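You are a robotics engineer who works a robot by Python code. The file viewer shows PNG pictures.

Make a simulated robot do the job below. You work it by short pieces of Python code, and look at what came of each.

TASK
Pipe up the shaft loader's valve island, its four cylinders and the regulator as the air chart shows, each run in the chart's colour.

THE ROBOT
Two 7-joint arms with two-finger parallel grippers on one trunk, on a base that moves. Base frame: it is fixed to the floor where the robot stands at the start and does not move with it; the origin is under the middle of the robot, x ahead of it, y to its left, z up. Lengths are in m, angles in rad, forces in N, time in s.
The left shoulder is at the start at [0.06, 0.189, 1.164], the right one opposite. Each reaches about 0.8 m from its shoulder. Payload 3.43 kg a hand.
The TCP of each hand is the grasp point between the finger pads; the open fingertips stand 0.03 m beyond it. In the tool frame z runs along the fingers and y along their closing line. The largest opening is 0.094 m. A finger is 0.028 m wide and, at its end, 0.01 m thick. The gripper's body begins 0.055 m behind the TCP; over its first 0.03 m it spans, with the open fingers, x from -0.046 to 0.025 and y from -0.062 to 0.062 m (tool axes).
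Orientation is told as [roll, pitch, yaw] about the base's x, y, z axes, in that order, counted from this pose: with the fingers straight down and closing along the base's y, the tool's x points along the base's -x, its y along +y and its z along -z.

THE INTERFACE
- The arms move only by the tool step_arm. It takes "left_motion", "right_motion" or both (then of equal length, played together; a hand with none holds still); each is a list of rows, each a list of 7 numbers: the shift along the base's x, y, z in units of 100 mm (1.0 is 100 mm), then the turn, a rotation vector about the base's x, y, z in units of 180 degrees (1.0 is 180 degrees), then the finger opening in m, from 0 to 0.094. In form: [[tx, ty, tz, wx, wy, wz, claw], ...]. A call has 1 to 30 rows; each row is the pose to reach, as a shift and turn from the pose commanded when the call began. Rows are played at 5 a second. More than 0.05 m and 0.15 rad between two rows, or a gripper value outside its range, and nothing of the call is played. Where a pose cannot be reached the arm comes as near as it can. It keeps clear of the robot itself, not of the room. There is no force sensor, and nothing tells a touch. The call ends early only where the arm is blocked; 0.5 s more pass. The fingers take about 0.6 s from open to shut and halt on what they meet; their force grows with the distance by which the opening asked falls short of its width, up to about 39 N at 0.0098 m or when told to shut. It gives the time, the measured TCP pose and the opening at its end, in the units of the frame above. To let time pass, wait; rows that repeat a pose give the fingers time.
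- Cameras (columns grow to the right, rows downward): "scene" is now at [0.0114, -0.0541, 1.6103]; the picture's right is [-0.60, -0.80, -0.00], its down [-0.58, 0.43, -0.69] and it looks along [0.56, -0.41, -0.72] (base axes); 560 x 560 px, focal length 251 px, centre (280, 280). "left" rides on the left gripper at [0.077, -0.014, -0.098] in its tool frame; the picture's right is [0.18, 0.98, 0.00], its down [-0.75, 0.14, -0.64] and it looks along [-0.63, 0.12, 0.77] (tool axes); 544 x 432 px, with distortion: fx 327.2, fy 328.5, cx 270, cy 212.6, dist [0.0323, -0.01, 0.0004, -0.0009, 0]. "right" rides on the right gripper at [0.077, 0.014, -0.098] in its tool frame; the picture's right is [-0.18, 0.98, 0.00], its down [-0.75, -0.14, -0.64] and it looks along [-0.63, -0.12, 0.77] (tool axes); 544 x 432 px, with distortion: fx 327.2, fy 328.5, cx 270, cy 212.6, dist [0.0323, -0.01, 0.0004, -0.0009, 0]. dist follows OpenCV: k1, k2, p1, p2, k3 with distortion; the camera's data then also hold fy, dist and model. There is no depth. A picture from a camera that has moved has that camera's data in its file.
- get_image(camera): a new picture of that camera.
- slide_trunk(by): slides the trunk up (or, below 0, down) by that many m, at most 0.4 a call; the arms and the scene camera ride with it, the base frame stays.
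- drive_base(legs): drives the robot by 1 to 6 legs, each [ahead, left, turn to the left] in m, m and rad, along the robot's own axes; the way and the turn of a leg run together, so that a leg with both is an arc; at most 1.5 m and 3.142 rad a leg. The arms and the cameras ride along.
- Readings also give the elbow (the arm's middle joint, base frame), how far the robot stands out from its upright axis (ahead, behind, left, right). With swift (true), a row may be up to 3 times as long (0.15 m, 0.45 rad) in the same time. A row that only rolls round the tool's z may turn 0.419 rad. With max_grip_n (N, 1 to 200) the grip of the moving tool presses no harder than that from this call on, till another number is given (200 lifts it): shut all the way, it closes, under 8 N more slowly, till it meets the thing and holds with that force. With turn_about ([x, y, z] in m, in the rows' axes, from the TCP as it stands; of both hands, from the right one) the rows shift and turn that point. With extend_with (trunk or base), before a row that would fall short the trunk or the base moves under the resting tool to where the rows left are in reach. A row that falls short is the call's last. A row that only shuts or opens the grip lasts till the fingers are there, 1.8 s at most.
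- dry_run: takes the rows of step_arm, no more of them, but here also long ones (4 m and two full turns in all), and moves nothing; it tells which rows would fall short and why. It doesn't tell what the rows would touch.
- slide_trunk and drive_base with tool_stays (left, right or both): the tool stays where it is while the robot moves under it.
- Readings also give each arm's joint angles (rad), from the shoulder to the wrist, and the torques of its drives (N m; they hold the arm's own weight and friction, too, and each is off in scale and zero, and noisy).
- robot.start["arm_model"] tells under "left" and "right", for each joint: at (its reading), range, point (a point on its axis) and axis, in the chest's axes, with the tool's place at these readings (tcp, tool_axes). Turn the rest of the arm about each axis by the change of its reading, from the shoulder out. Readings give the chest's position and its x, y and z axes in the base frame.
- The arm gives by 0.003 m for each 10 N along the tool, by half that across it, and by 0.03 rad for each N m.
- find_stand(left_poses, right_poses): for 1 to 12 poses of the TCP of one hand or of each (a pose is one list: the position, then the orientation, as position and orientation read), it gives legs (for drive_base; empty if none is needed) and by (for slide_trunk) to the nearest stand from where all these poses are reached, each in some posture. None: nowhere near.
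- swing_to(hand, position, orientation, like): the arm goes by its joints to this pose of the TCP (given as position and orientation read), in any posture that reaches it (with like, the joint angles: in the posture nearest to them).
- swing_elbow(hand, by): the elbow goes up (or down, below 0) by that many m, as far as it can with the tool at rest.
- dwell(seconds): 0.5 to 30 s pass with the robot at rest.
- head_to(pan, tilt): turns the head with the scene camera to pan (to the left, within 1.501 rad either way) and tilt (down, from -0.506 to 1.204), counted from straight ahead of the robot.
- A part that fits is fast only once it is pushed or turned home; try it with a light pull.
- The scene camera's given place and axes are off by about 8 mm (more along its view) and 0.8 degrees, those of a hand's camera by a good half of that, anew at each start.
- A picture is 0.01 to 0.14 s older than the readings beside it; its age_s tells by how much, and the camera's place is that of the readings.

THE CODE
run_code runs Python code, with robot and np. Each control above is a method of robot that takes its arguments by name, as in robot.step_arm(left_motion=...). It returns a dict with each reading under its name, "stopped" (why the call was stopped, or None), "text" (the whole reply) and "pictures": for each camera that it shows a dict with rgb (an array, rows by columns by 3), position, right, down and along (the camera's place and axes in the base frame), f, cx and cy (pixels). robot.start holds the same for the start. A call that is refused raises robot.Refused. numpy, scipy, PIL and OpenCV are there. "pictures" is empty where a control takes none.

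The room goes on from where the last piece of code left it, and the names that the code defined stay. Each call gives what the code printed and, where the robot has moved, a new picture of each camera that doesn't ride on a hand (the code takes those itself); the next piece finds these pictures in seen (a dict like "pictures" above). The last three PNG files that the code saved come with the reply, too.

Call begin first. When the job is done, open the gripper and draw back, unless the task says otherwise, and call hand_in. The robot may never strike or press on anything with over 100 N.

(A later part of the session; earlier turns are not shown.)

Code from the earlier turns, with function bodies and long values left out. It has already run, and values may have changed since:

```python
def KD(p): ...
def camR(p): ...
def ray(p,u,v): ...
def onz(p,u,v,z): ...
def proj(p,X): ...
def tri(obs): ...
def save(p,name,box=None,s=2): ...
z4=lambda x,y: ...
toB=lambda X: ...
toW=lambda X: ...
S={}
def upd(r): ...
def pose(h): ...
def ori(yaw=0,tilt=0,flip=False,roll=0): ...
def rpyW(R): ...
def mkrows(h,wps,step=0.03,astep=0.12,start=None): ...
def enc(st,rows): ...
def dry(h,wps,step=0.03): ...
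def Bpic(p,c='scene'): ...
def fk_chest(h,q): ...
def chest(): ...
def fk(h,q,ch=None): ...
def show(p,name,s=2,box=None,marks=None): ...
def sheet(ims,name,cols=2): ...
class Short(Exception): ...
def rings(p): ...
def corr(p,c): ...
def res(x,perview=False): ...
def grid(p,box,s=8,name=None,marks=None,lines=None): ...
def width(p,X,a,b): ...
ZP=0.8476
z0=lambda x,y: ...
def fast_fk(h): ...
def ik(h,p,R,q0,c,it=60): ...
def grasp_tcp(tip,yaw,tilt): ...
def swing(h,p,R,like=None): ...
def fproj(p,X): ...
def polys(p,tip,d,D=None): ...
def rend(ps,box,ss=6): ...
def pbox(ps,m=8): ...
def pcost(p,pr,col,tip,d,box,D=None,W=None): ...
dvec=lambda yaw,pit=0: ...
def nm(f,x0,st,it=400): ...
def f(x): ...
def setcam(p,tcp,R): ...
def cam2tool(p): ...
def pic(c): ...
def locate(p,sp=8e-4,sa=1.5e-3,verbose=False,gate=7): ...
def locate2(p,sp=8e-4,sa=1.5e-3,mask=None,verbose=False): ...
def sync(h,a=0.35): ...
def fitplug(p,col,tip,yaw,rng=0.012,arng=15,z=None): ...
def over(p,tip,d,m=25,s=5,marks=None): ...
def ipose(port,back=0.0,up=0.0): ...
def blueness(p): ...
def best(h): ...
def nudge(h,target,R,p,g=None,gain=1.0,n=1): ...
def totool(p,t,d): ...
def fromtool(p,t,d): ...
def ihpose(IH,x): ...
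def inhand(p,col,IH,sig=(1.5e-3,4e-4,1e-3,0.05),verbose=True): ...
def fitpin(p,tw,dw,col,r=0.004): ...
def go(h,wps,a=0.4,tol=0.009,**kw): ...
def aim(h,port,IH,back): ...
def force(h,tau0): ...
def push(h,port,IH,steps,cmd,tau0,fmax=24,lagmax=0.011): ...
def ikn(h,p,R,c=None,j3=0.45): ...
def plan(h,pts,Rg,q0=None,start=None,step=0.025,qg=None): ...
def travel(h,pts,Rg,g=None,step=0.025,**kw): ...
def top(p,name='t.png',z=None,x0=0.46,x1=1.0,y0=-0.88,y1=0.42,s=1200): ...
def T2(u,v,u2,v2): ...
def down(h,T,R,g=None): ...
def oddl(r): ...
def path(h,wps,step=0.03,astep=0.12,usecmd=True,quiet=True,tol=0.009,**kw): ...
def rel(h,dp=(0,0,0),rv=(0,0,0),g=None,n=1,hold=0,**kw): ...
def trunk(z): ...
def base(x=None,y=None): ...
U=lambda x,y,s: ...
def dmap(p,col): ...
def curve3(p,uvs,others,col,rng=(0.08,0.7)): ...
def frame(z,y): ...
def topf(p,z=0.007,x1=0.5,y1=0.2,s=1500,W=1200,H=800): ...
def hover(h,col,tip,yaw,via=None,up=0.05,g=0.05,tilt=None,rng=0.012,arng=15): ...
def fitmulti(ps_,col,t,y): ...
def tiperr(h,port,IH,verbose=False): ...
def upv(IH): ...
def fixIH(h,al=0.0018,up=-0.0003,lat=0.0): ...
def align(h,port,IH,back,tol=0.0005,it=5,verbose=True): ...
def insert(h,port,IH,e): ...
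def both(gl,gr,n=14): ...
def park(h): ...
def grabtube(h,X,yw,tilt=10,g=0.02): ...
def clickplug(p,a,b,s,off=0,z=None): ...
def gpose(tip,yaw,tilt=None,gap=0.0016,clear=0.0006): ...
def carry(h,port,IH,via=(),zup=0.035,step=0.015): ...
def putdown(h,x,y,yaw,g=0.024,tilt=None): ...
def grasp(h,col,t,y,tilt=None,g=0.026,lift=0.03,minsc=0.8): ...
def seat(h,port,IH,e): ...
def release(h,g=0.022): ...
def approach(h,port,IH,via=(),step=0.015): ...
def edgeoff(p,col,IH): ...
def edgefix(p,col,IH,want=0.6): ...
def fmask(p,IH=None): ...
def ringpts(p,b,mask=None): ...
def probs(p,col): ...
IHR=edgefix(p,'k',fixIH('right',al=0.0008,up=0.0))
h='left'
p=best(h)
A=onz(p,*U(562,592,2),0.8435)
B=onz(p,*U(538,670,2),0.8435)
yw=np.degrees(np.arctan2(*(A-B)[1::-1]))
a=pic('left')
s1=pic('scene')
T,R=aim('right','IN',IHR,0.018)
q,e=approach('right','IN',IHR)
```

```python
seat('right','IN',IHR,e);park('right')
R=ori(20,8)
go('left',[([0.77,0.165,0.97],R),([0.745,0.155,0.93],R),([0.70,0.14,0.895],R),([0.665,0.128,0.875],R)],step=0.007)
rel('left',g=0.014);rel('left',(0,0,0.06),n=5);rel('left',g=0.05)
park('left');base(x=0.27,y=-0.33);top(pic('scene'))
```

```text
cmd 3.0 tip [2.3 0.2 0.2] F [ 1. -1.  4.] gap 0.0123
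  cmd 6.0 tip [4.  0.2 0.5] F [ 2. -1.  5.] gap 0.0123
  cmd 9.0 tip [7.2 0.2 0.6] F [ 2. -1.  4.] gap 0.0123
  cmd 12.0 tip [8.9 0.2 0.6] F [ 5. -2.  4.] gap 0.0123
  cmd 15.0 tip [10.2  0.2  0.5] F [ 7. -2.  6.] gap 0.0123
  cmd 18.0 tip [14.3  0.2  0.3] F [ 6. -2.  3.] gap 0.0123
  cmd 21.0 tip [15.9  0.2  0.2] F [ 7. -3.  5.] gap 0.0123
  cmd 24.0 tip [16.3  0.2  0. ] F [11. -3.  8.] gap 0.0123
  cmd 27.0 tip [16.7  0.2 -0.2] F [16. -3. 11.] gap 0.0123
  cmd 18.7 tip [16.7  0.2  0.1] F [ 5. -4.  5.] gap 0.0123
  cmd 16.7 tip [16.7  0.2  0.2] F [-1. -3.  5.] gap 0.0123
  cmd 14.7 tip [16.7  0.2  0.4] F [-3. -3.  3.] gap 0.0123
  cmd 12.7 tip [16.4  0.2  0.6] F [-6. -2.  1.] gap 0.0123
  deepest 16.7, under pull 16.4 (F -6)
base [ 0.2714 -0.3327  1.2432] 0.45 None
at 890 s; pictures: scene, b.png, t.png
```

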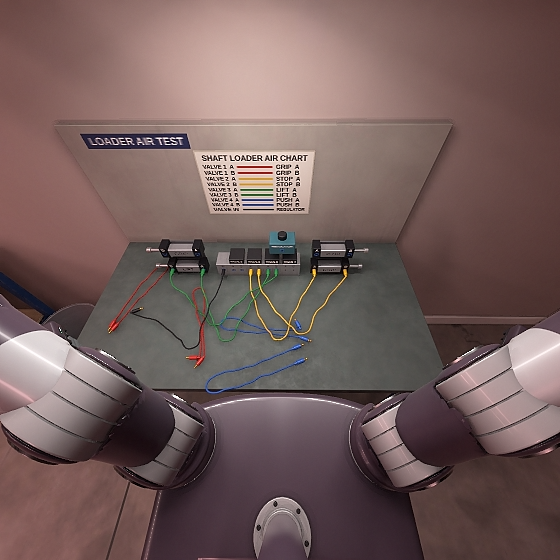

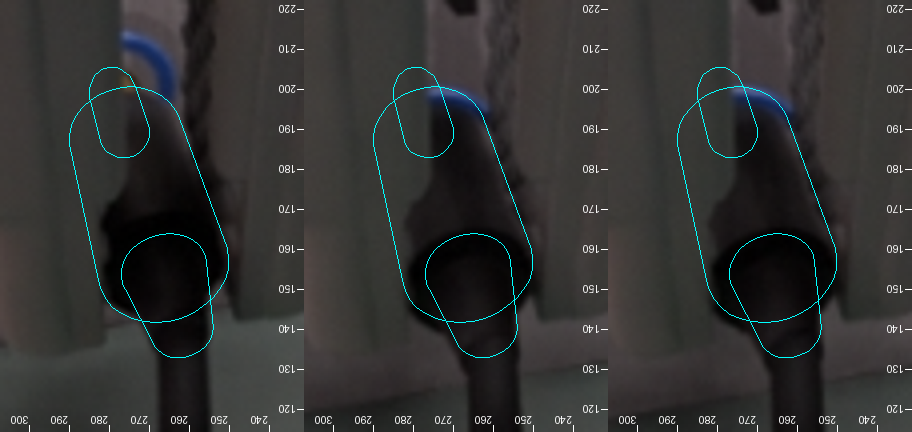

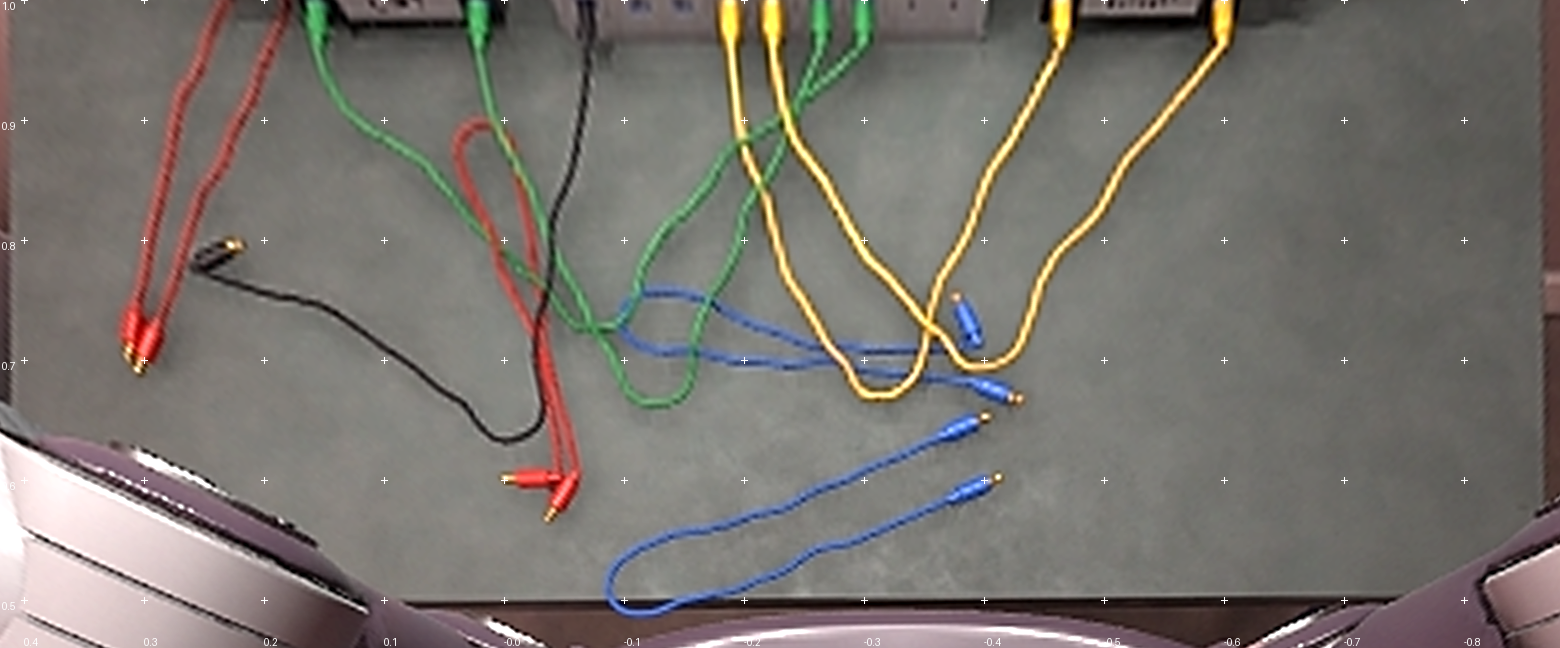

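```python
A=T2(989,415,935,438);B=T2(1002,476,946,500);print(A,B,ikn('left',*gpose(*A)),ikn('right',*gpose(*B)))
t,y,p=hover('left','b',*A,via=[[0.6,-0.1,1.05],[0.62,-0.33,0.98]],rng=0.008)
p=grasp('left','b',t,y);IHL=edgefix(p,'b',fixIH('left',al=0.0008,up=0.0))
travel('left',[[0.66,-0.35,0.94],[0.75,-0.2,1.02]],ori(-50,12),step=0.01)
sc=pic('scene');top(sc,y0=-0.8,y1=0.2)
```

```text
(array([ 0.6542, -0.4042,  0.8476]), -66.92958775017536) (array([ 0.6033, -0.415 ,  0.8476]), -66.80140948635179) (array([-0.5058,  0.3131,  1.6581,  0.7759,  1.2169,  0.2475, -1.833 ]), True) (array([-0.7542,  0.6106,  1.0207,  1.4027, -0.9969,  0.431 ,  2.8973]), True)
hover [ 0.6541 -0.4045  0.8476] -66.7 0.97 [-0.51, 0.166, 1.51, 1.061, 1.19, 0.257, -1.806]
  fit [ 0.6534 -0.4048  0.8476] -66.6 0.96 hand-goal mm [ 1.6 -2.4 20.8]
  fit [ 0.6525 -0.402   0.8476] -66.5 0.93 hand-goal mm [ 1.5 -1.3  1.2]
  fit [ 0.6531 -0.4039  0.8476] -66.6 0.96 hand-goal mm [-0.8  1.8  1.1]
  fit [ 0.6531 -0.4046  0.8476] -66.4 0.96 hand-goal mm [-0.   0.5 -0. ]
  gap 0.0123 0.012 IH [-27.6698   0.      40.0049] lat 0.1
  edge px [ 0.2  0.1  0.   0.2  0.1 -0.2]
at 907 s; pictures: scene, a.png, b.png, t.png
```

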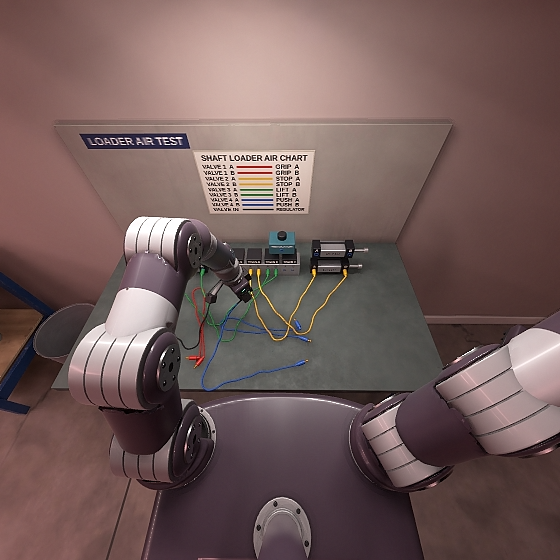

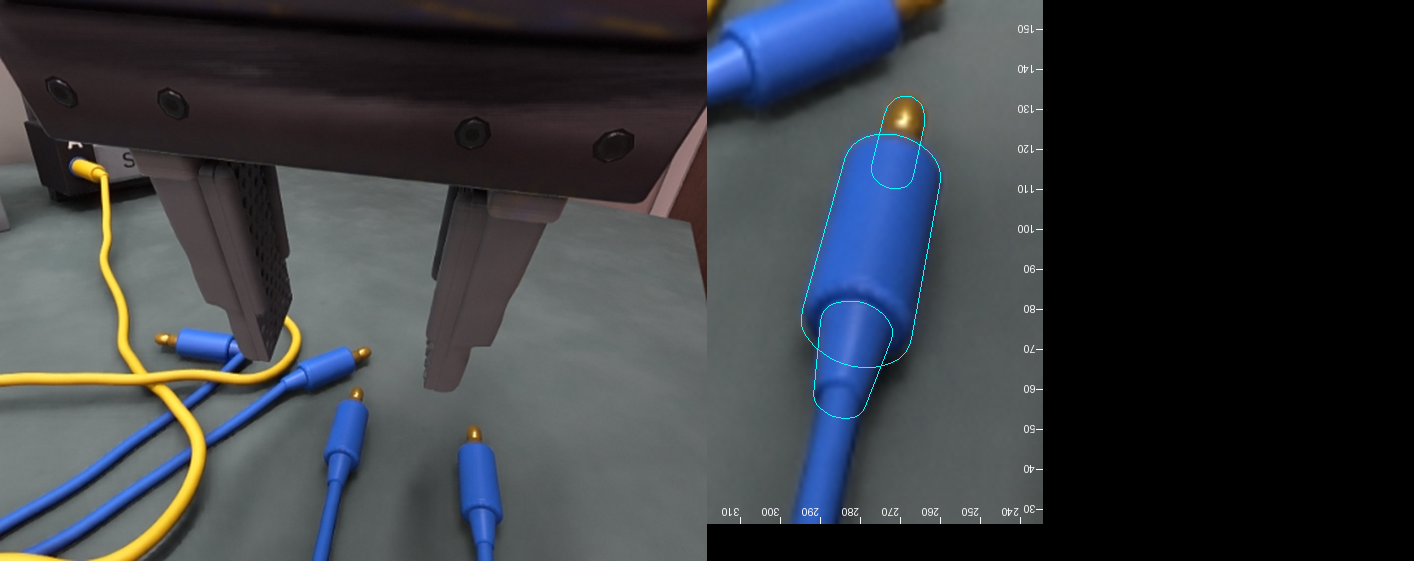

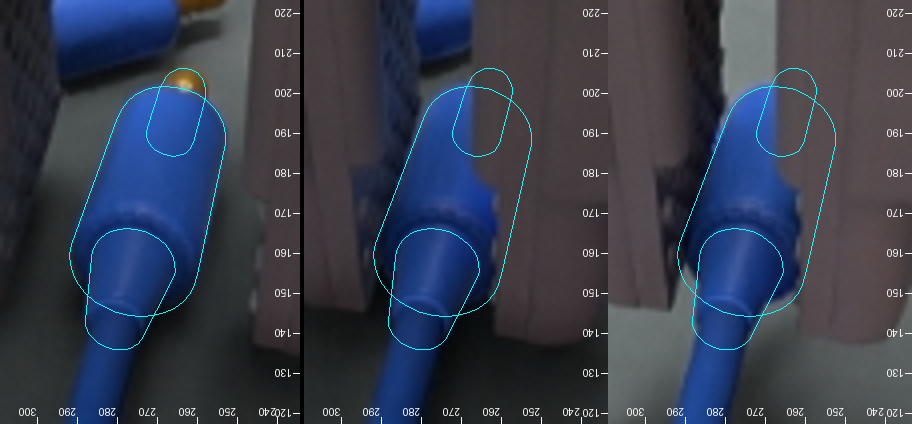

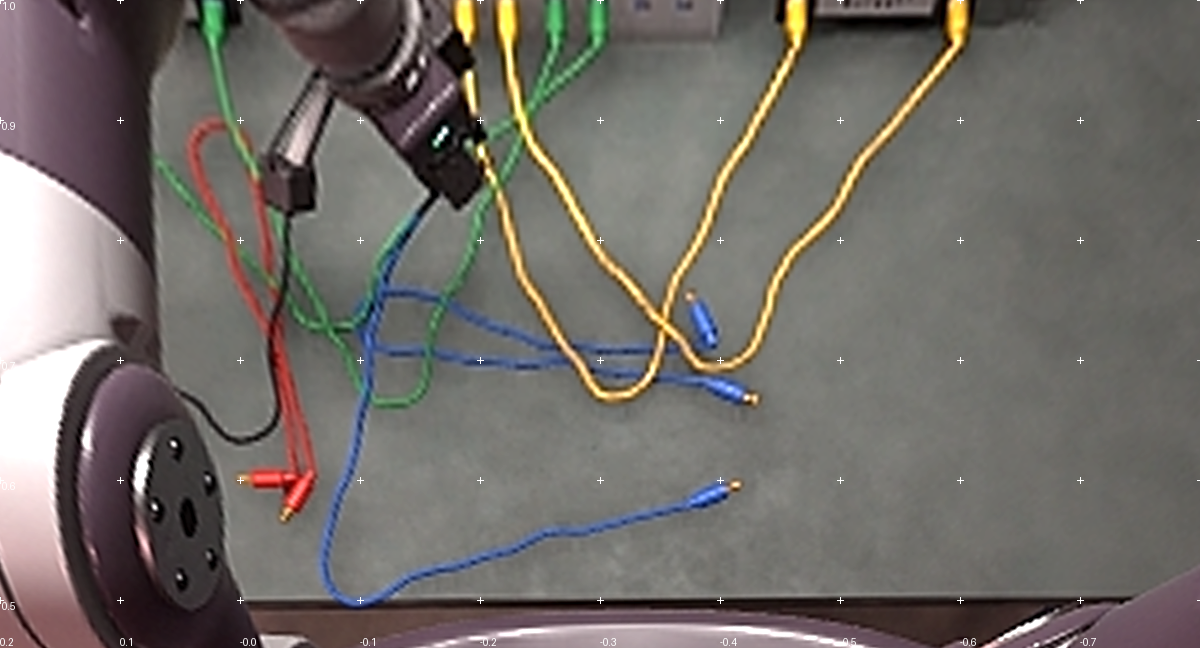

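```python
B=(np.array([0.598,-0.417,ZP]),-66)
travel('right',[[0.56,-0.65,1.05],[0.58,-0.45,1.0]],ori(-50,5),g=0.05)
t,y,p=hover('right','b',*B,rng=0.008)
p=grasp('right','b',t,y);IHR=edgefix(p,'b',fixIH('right',al=0.0008,up=0.0))
travel('right',[[0.62,-0.45,0.97],[0.70,-0.56,1.08]],ori(-15,12),step=0.012)
travel('left',[[0.76,-0.2,1.17]],ori(0,22),step=0.012);travel('right',[[0.76,-0.58,1.18]],ori(0,22),step=0.012)
print(S['left_joint angles'],S['right_joint angles'])
```

```text
hover [ 0.5963 -0.4176  0.8476] -68.0 0.97 [-0.761, 0.195, 1.398, 1.25, -0.731, 0.56, 2.594]
  fit [ 0.5971 -0.4164  0.8476] -68.1 0.95 hand-goal mm [ 0.5 -1.9 22.1]
  fit [ 0.596  -0.4162  0.8476] -67.8 0.95 hand-goal mm [-0.6  1.   2.8]
  fit [ 0.5953 -0.4156  0.8476] -67.7 0.92 hand-goal mm [ 0.7 -1.5 -0.9]
  fit [ 0.5965 -0.4159  0.8476] -67.9 0.93 hand-goal mm [-0.2  1.7  0.5]
  gap 0.0121 0.0121 IH [-28.4677  -0.      40.9194] lat -0.5
  edge px [-0.1  0.   0.2 -0.   0.1  0.1]
[-0.171, 0.089, 0.508, 1.707, -0.136, 0.459, 0.272] [0.183, 0.056, 0.52, 1.691, 0.143, 0.496, -0.286]
at 929 s; pictures: scene, a.png, b.png
```

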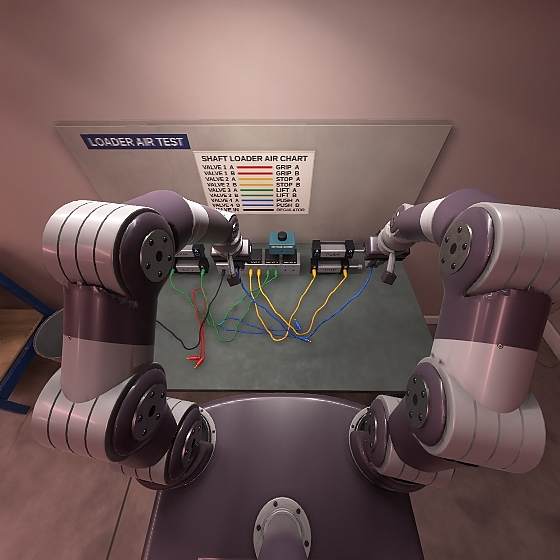

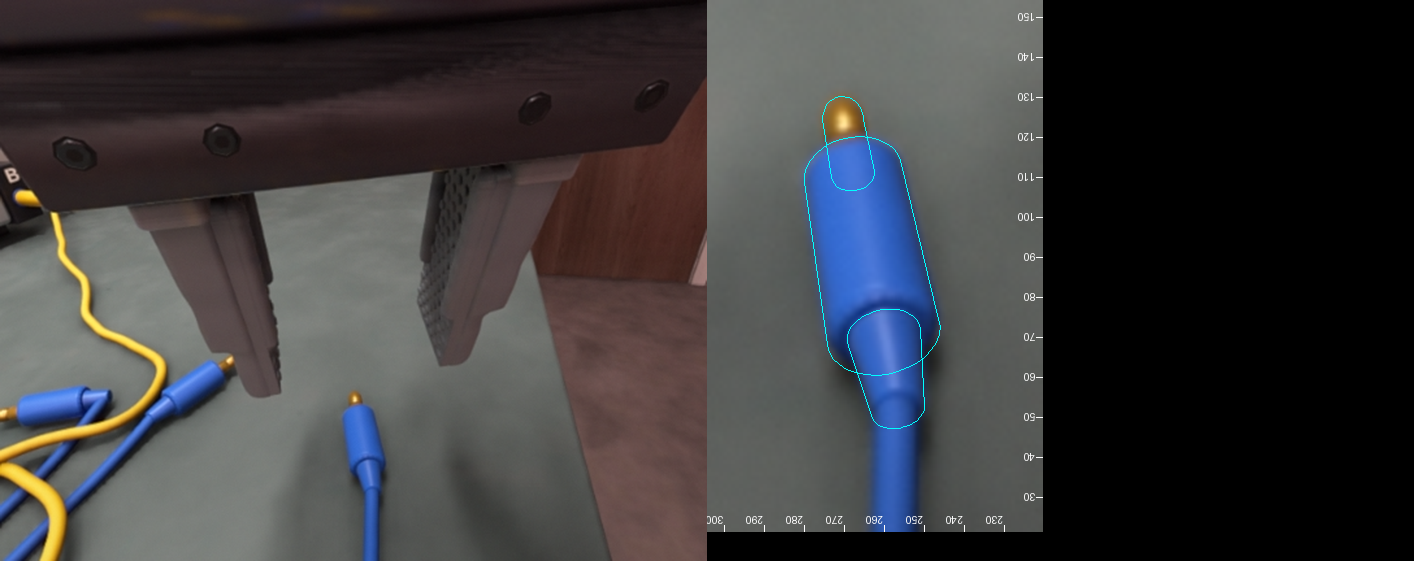

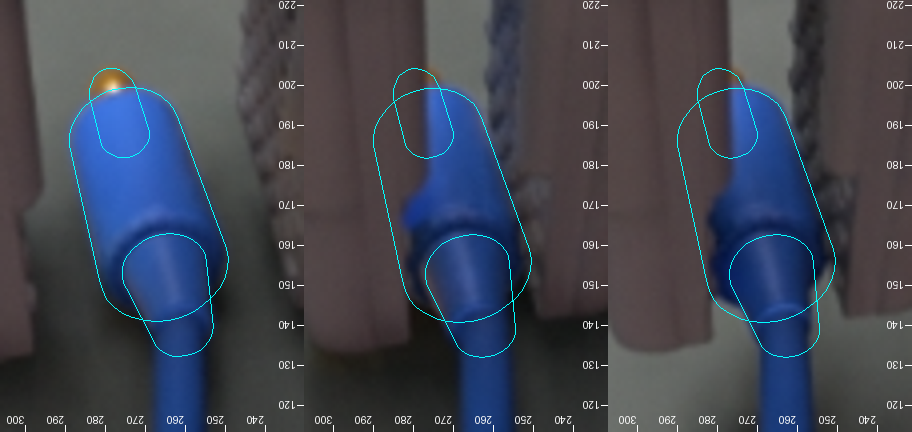

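```python
base(x=0.275,y=-0.50)
both(([0.76,-0.47,1.18],ori(0,22)),([0.76,-0.78,1.18],ori(0,22)),8);upd(robot.dwell(seconds=1))
both(([0.80,-0.46,1.05],ori(0,20)),([0.80,-0.76,1.07],ori(0,20)),12)
T,R=aim('left','4B',IHL,0.018)
both((T+[-0.02,0,0.06],R),([0.86,-0.68,1.04],ori(0,22)),12)
q,e=approach('left','4B',IHL);print(edgeoff(q,'b',IHL).round(1))
```

```text
base [ 0.2755 -0.5023  1.2442] 0.56 None
  q [-0.131, 1.084, 0.396, 0.965, -0.143, 0.314, 0.248] gap 0.012
  align 0 [-18.6   0.1  15. ] dir [0.1 0.1] {'2A': 21, '2B': 16, '3A': 21, '3B': 19, 'STOPA': 10}
  align 2 [-6.  -0.3  0.3] dir [0.  0.1] {'2B': 15, '3A': 19, '3B': 16, '4B': 8, 'STOPA': 8}
[ 0.1 -0.4 -0.7  0.5  0.9  0.7]
at 944 s; pictures: scene, a.png
```

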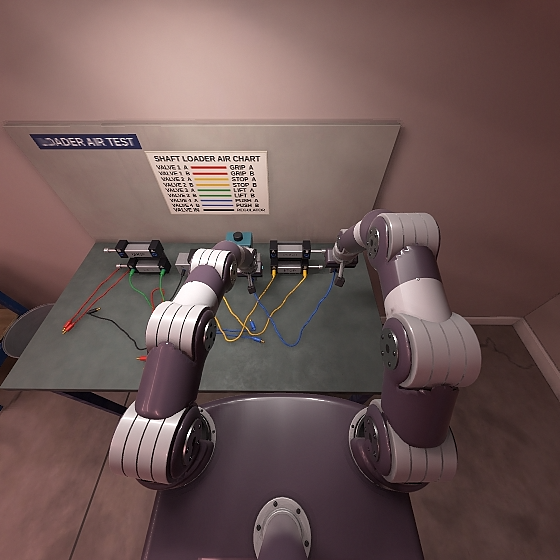

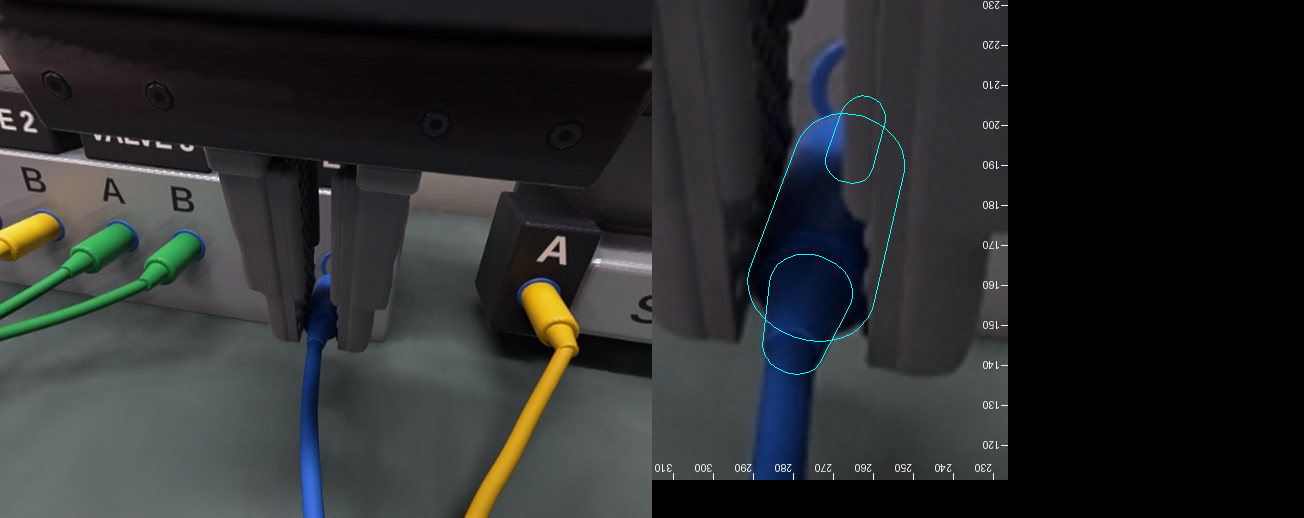

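```python
seat('left','4B',IHL,e);park('left')
q,e=approach('right','PUSHB',IHR);print(edgeoff(q,'b',IHR).round(1))
```

```text
cmd 3.0 tip [ 2.8  0.3 -0.4] F [ 1. -1.  1.] gap 0.012
  cmd 6.0 tip [ 4.5  0.2 -0.2] F [ 3. -1.  3.] gap 0.012
  cmd 9.0 tip [ 7.  -0.  -0.2] F [2. 0. 3.] gap 0.012
  cmd 12.0 tip [ 8.7  0.3 -0.4] F [ 5. -0.  3.] gap 0.012
  cmd 15.0 tip [ 9.5 -0.1 -0.3] F [8. 0. 3.] gap 0.012
  cmd 18.0 tip [14.   0.6 -0.6] F [6. 0. 4.] gap 0.012
  cmd 21.0 tip [15.3  0.5 -0.9] F [10.  1.  4.] gap 0.0119
  cmd 24.0 tip [15.6  0.3 -1. ] F [14.  0.  3.] gap 0.0119
  cmd 17.6 tip [17.2  0.6 -0.9] F [3. 0. 3.] gap 0.0119
  cmd 15.6 tip [16.7  0.2 -0.6] F [-1.  2.  4.] gap 0.012
  cmd 13.6 tip [16.7  0.4 -0.4] F [-5. -0.  4.] gap 0.012
  deepest 15.6, under pull 16.7 (F -5)
  q [-0.188, 0.853, 0.414, 1.037, -0.168, 0.463, 0.333] gap 0.012
  align 0 [-19.7   0.   15.1] dir [ 0.2 -0.3] {'PUSHA': 40, 'STOPA': 23, 'STOPB': 12}
  align 4 [-6.2 -0.5 -0.1] dir [ 0.1 -0.3] {'PUSHA': 20, 'PUSHB': 9, 'STOPA': 22, 'STOPB': 12}
[1.5 1.6 1.6 0.9 0.7 0.8]
at 963 s; pictures: scene, b.png, a.png
```

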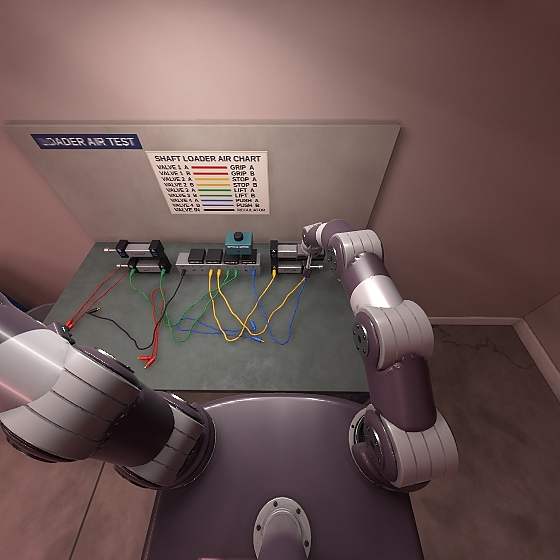

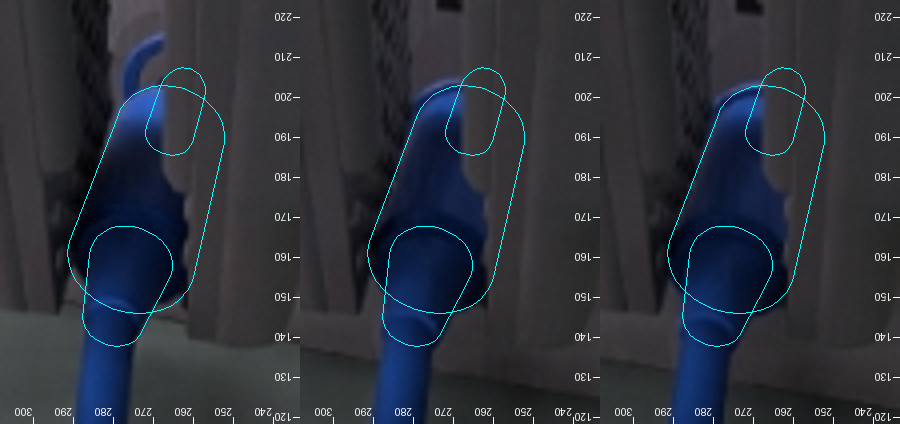

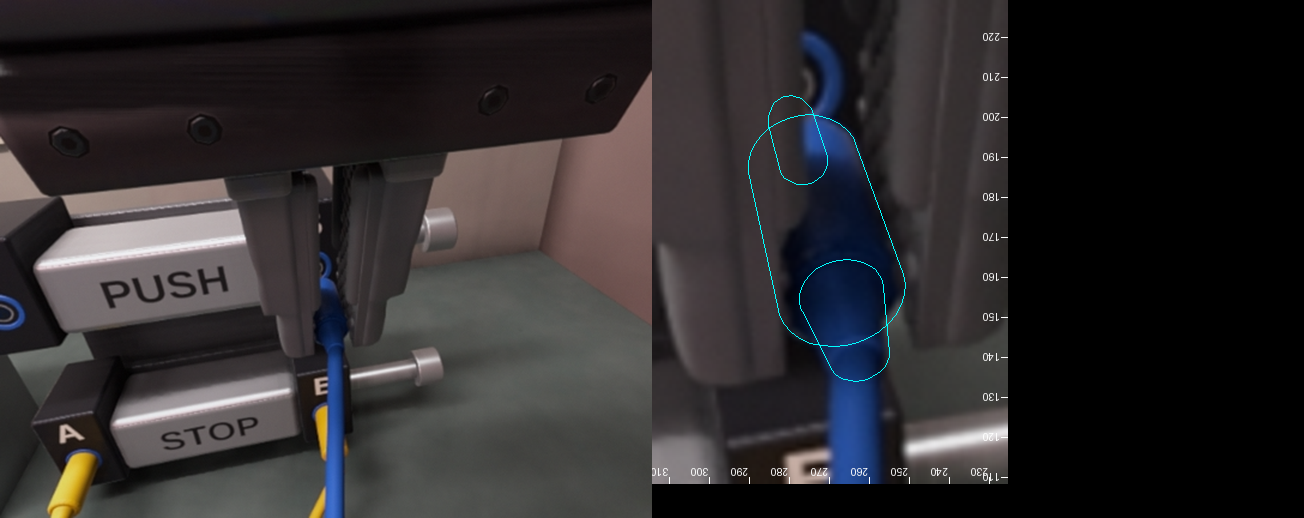

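```python
seat('right','PUSHB',IHR,e);park('right');base(x=0.25,y=-0.36);top(pic('scene'))
```

```text
cmd 3.0 tip [ 2.6 -0.8  0.1] F [ 0. -0.  0.] gap 0.012
  cmd 6.0 tip [ 3.7 -0.5 -0.2] F [2. 0. 1.] gap 0.012
  cmd 9.0 tip [ 6.3 -0.6  0.1] F [2. 0. 1.] gap 0.0121
  cmd 12.0 tip [ 7.7 -0.6  0.2] F [4. 2. 2.] gap 0.0122
  cmd 15.0 tip [ 9.2 -0.6 -0.3] F [7. 1. 3.] gap 0.0122
  cmd 18.0 tip [13.9 -0.8 -0.4] F [7. 0. 4.] gap 0.0121
  cmd 21.0 tip [14.3 -0.6 -0.7] F [9. 0. 4.] gap 0.0121
  cmd 24.0 tip [14.1 -0.7 -0.6] F [12.  1.  5.] gap 0.0121
  cmd 27.0 tip [16.4 -0.3 -0.4] F [15.  1.  6.] gap 0.0122
  cmd 30.0 tip [16.5 -0.1 -0.5] F [19.  0.  8.] gap 0.0122
  cmd 18.5 tip [16.6 -1.5 -0.1] F [4. 2. 2.] gap 0.0122
  cmd 16.5 tip [16.6 -0.6 -0. ] F [1. 1. 2.] gap 0.0122
  cmd 14.5 tip [16.9 -1.3 -0.7] F [-3.  2.  0.] gap 0.0122
  cmd 12.5 tip [15.  -0.6 -0.5] F [-7.  1.  1.] gap 0.0122
  deepest 16.5, under pull 15.0 (F -7)
Traceback (most recent call last):
  File "code119", line 2, in <module>
    seat('right','PUSHB',IHR,e);park('right');base(x=0.25,y=-0.36);top(pic('scene'))
    ~~~~^^^^^^^^^^^^^^^^^^^^^^^
  File "code87", line 4, in seat
    if not(d>0.0122 and e2>d-0.001): raise Short('check seat')
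                                     ^^^^^^^^^^^^^^^^^^^^^^^^^
Short: check seat
at 972 s; pictures: scene, b.png
```

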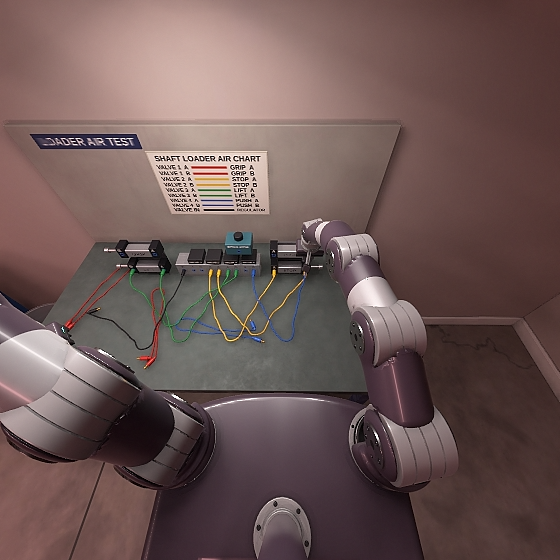

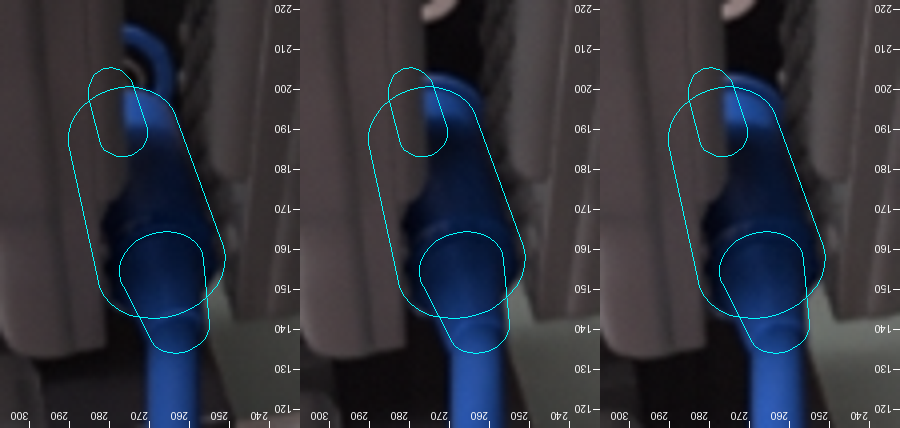

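```python
release('right');park('right');base(x=0.25,y=-0.36);top(pic('scene'))
```

```text
base [ 0.25   -0.3565  1.2446] 0.43 None
at 979 s; pictures: scene, t.png
```

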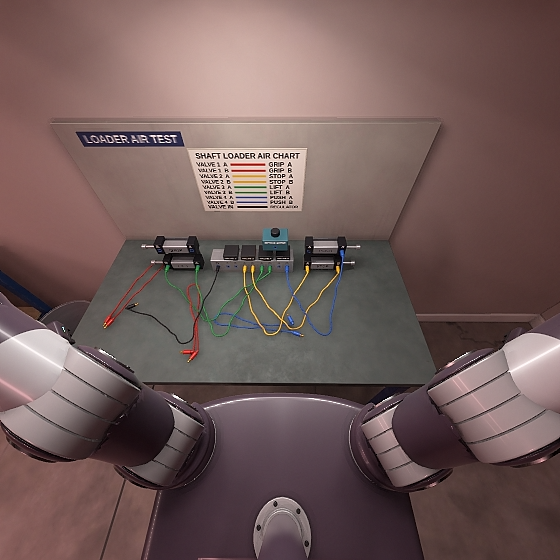

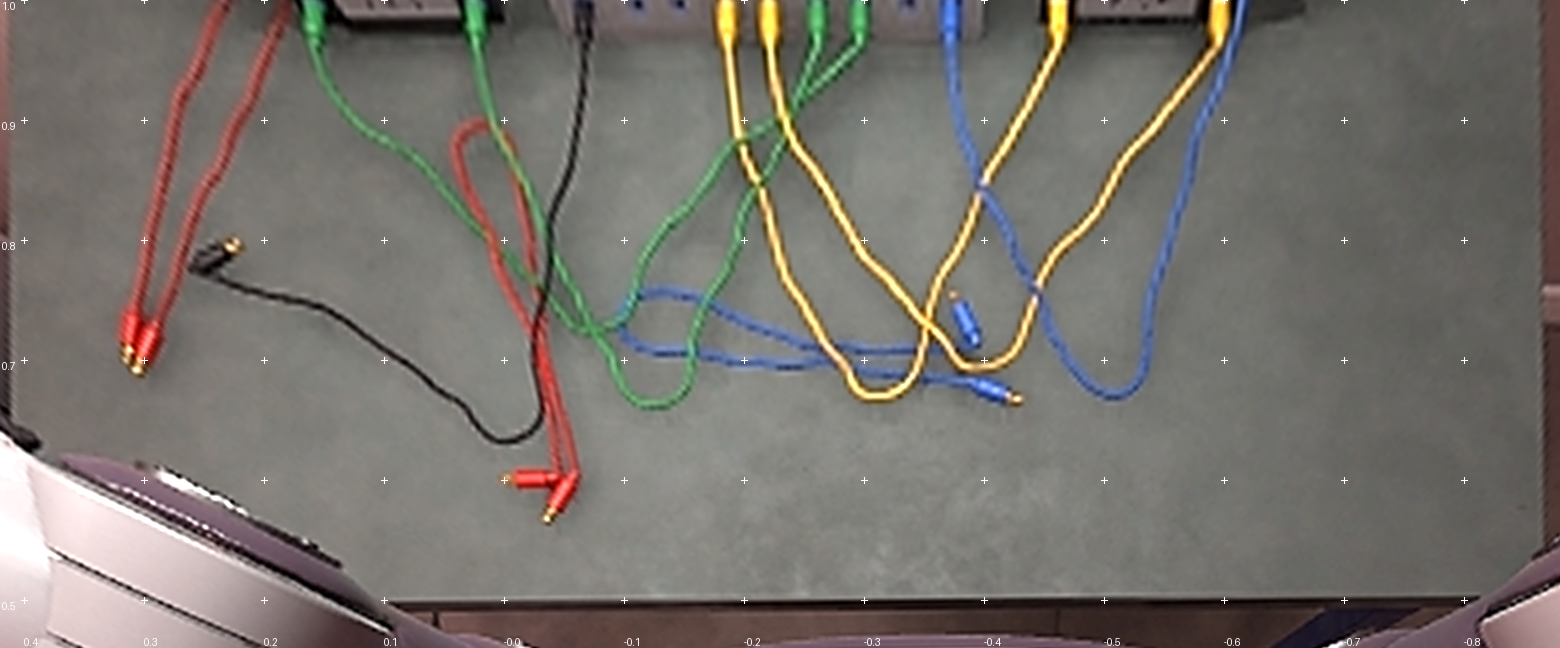

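```python
h='left';R=ori(-92,6)
travel(h,[[0.62,0.0,1.05],[0.699,-0.2,0.93]],R,g=0.05);p=best(h);print(S['left_joint angles'])
show(p,'a.png',2,marks=fproj(p,np.array([[0.699,-0.2,0.8435],[0.698,-0.225,0.8435]])))
```

```text
[-0.028, 0.644, 0.709, 1.401, 0.278, 0.403, -1.843]
at 985 s; pictures: scene, a.png
```

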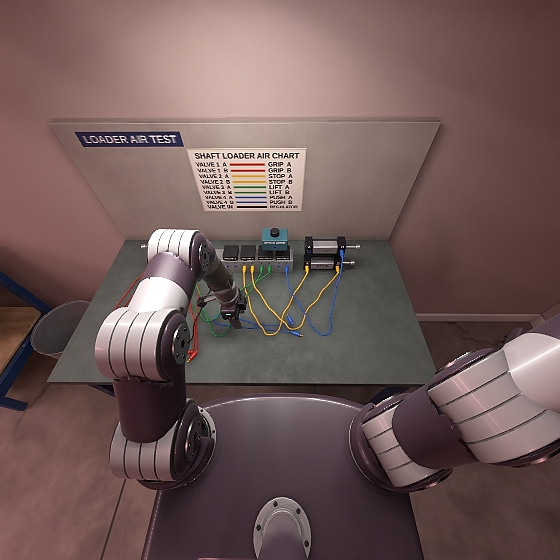

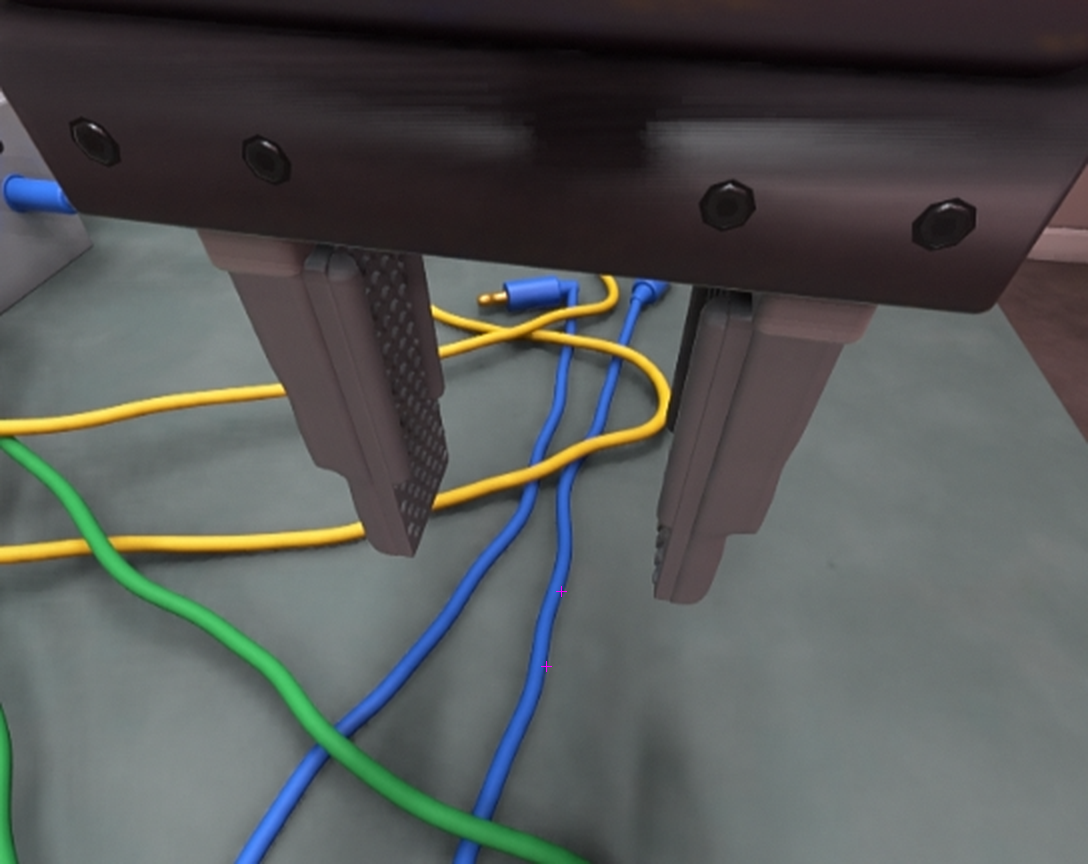

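```python
p=pic('left'); show(p,'a.png',2)
top(pic('scene'))
print(pose('left'),pose('right'),chest())
```

```text
(array([ 0.7006, -0.2008,  0.9307]), array([[ 0.0339,  0.9994, -0.0046],
       [ 0.9938, -0.0342, -0.1057],
       [-0.1058, -0.001 , -0.9944]])) (array([ 0.4902, -0.8994,  1.0967]), array([[-0.7588,  0.642 ,  0.1094],
       [ 0.6364,  0.7667, -0.0852],
       [-0.1386,  0.005 , -0.9903]])) (array([ 0.2516, -0.36  ,  1.2449]), array([[ 1.    , -0.0074,  0.0013],
       [ 0.0074,  1.    , -0.001 ],
       [-0.0013,  0.001 ,  1.    ]]))
at 985 s; pictures: a.png, t.png
```

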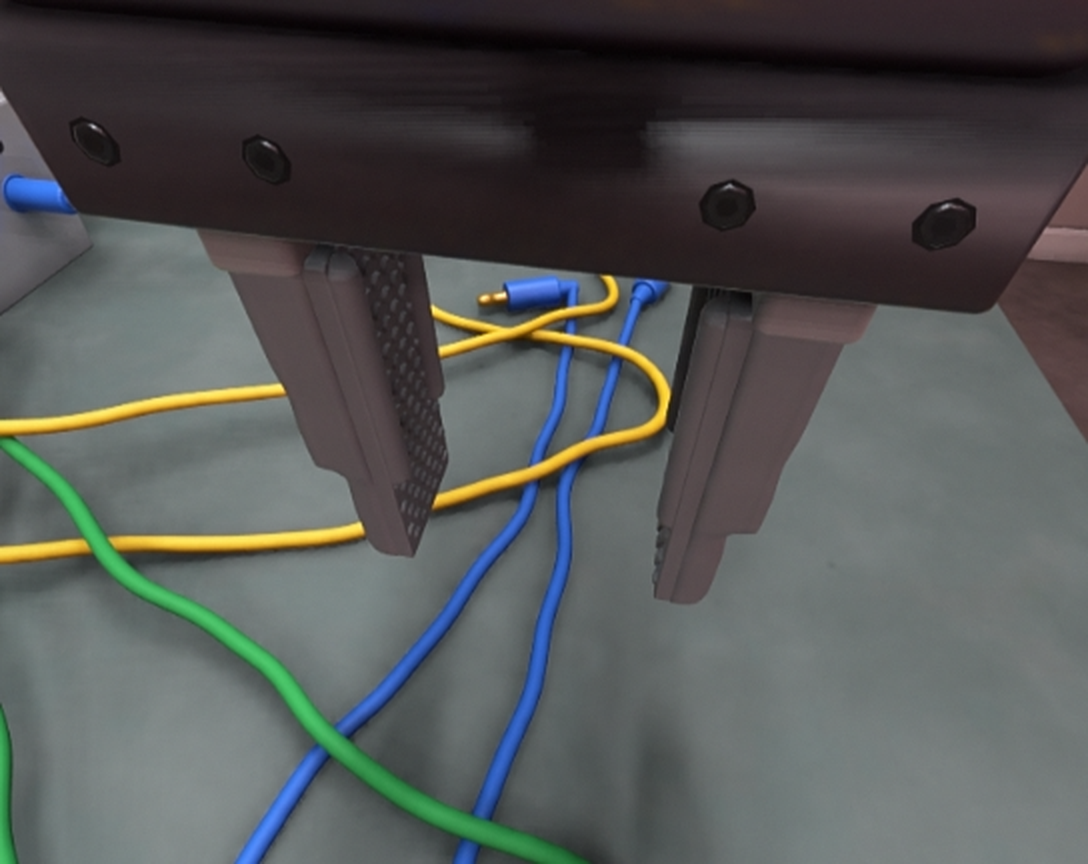

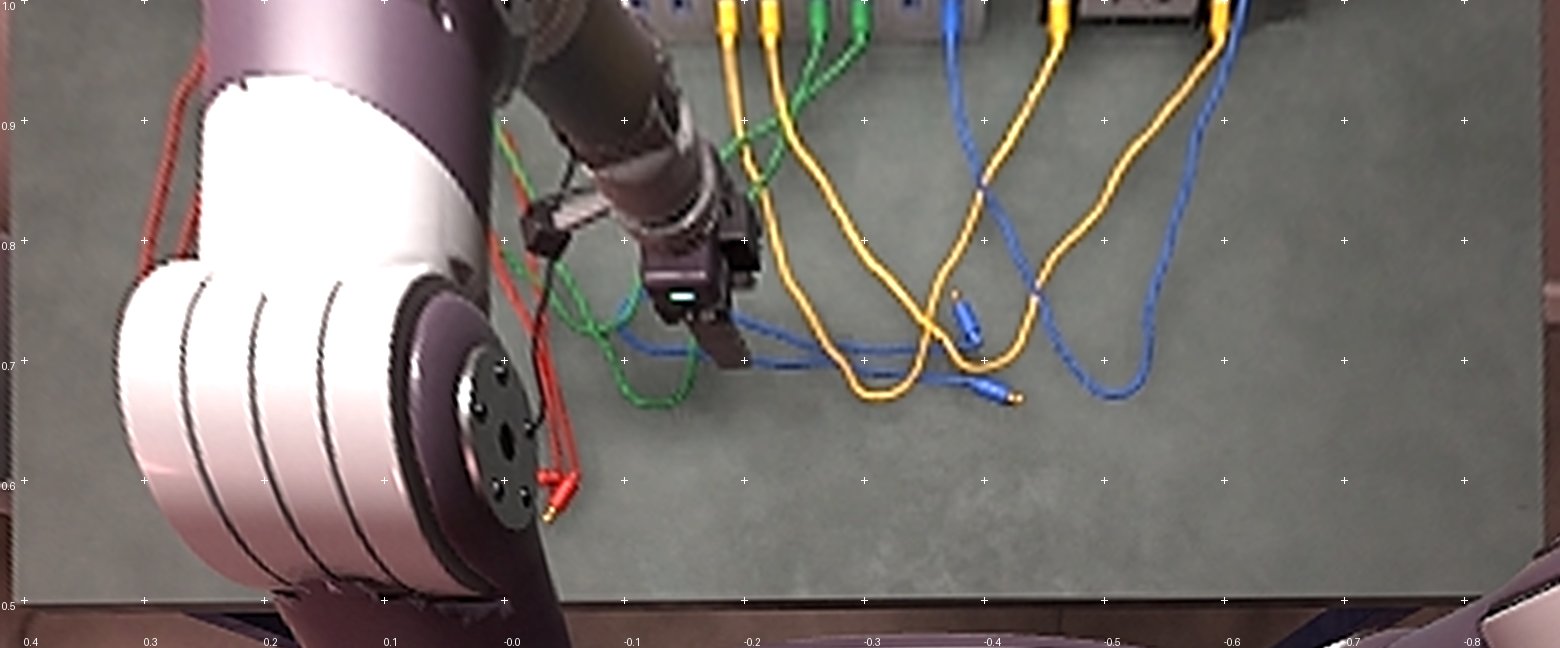

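```python
h='left'
A=onz(p,*U(553,600,2),0.8435);B=onz(p,*U(538,675,2),0.8435);print(A,B)
yw=np.degrees(np.arctan2(A[1]-B[1],A[0]-B[0]));print(yw)
T,R=grabtube(h,(A+B)/2,yw,6,g=0.014)
rel(h,(0,0,0.003),n=1)
go(h,[(T+[-0.095,0.0,0.003],R)],step=0.008)
p=pic('left'); show(p,'a.png',2)
top(pic('scene'))
```

```text
[ 0.7003 -0.2215  0.8435] [ 0.7011 -0.1972  0.8435]
-91.9621985191165
gap 0.0038
at 991 s; pictures: scene, a.png, t.png
```

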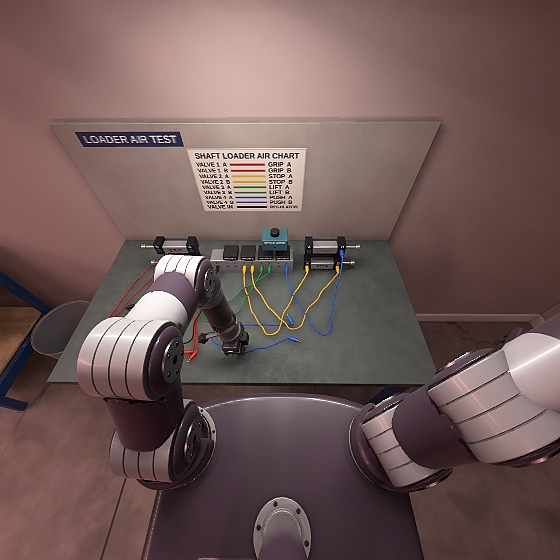

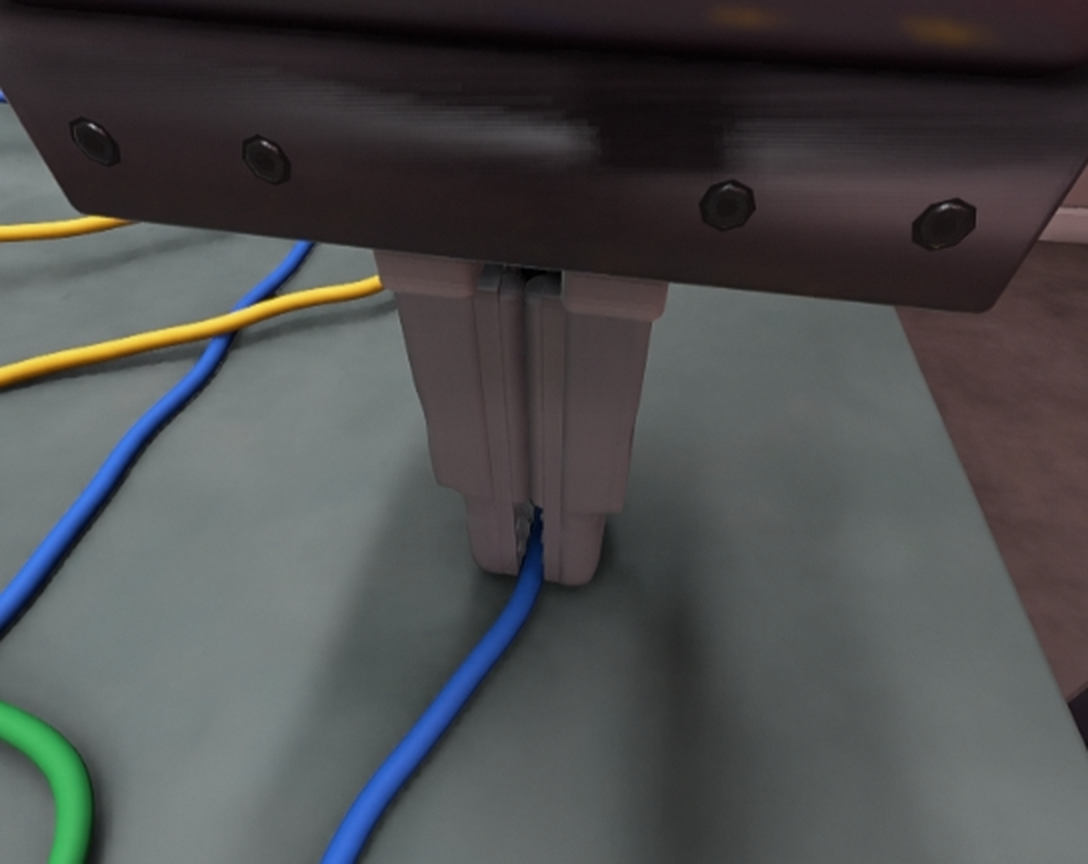

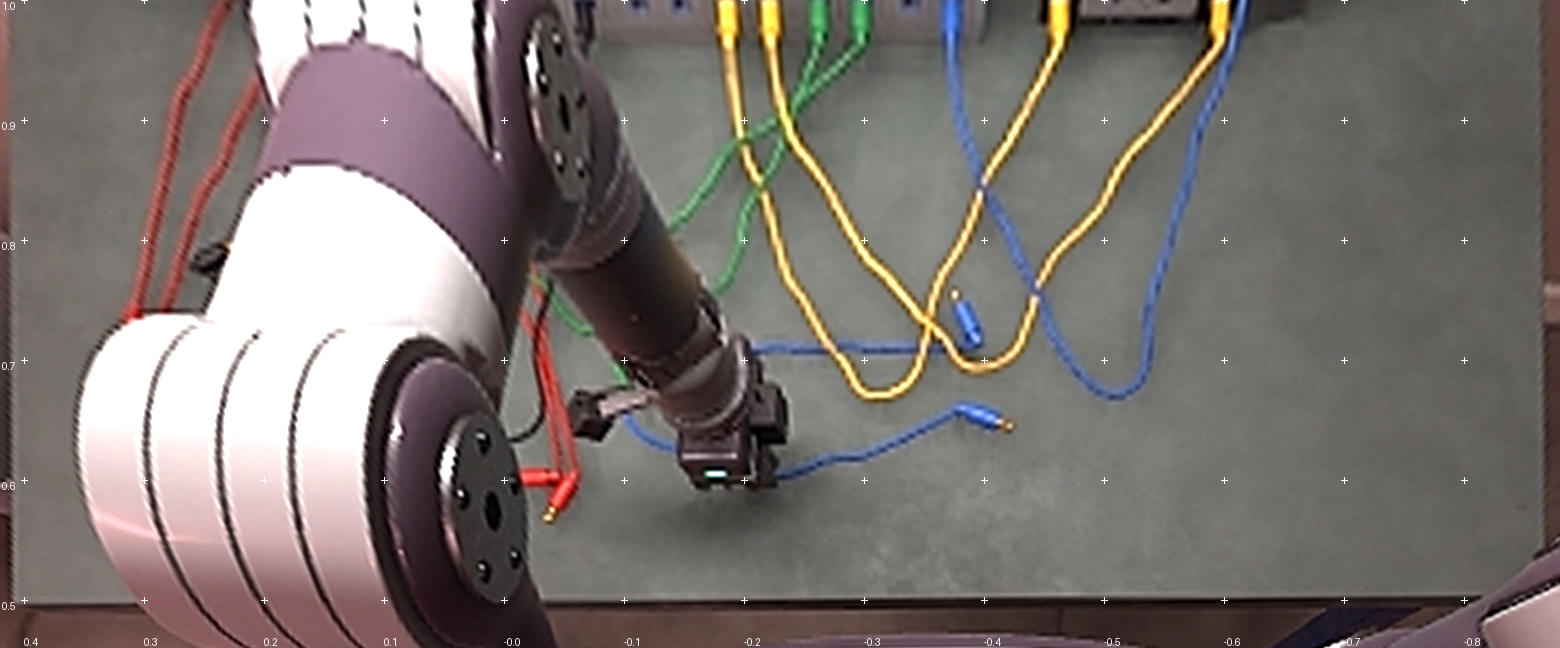

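```python
go(h,[(T+[-0.095,0.0,0.0],R)],step=0.008)
rel(h,g=0.014);rel(h,(0,0,0.06),n=3)
go(h,[(np.array([0.70,-0.2,0.93]),ori(-92,6),0.05)],step=0.03)
p=pic('left'); show(p,'a.png',2)
top(pic('scene'))
```

```text
at 995 s; pictures: scene, a.png, t.png
```

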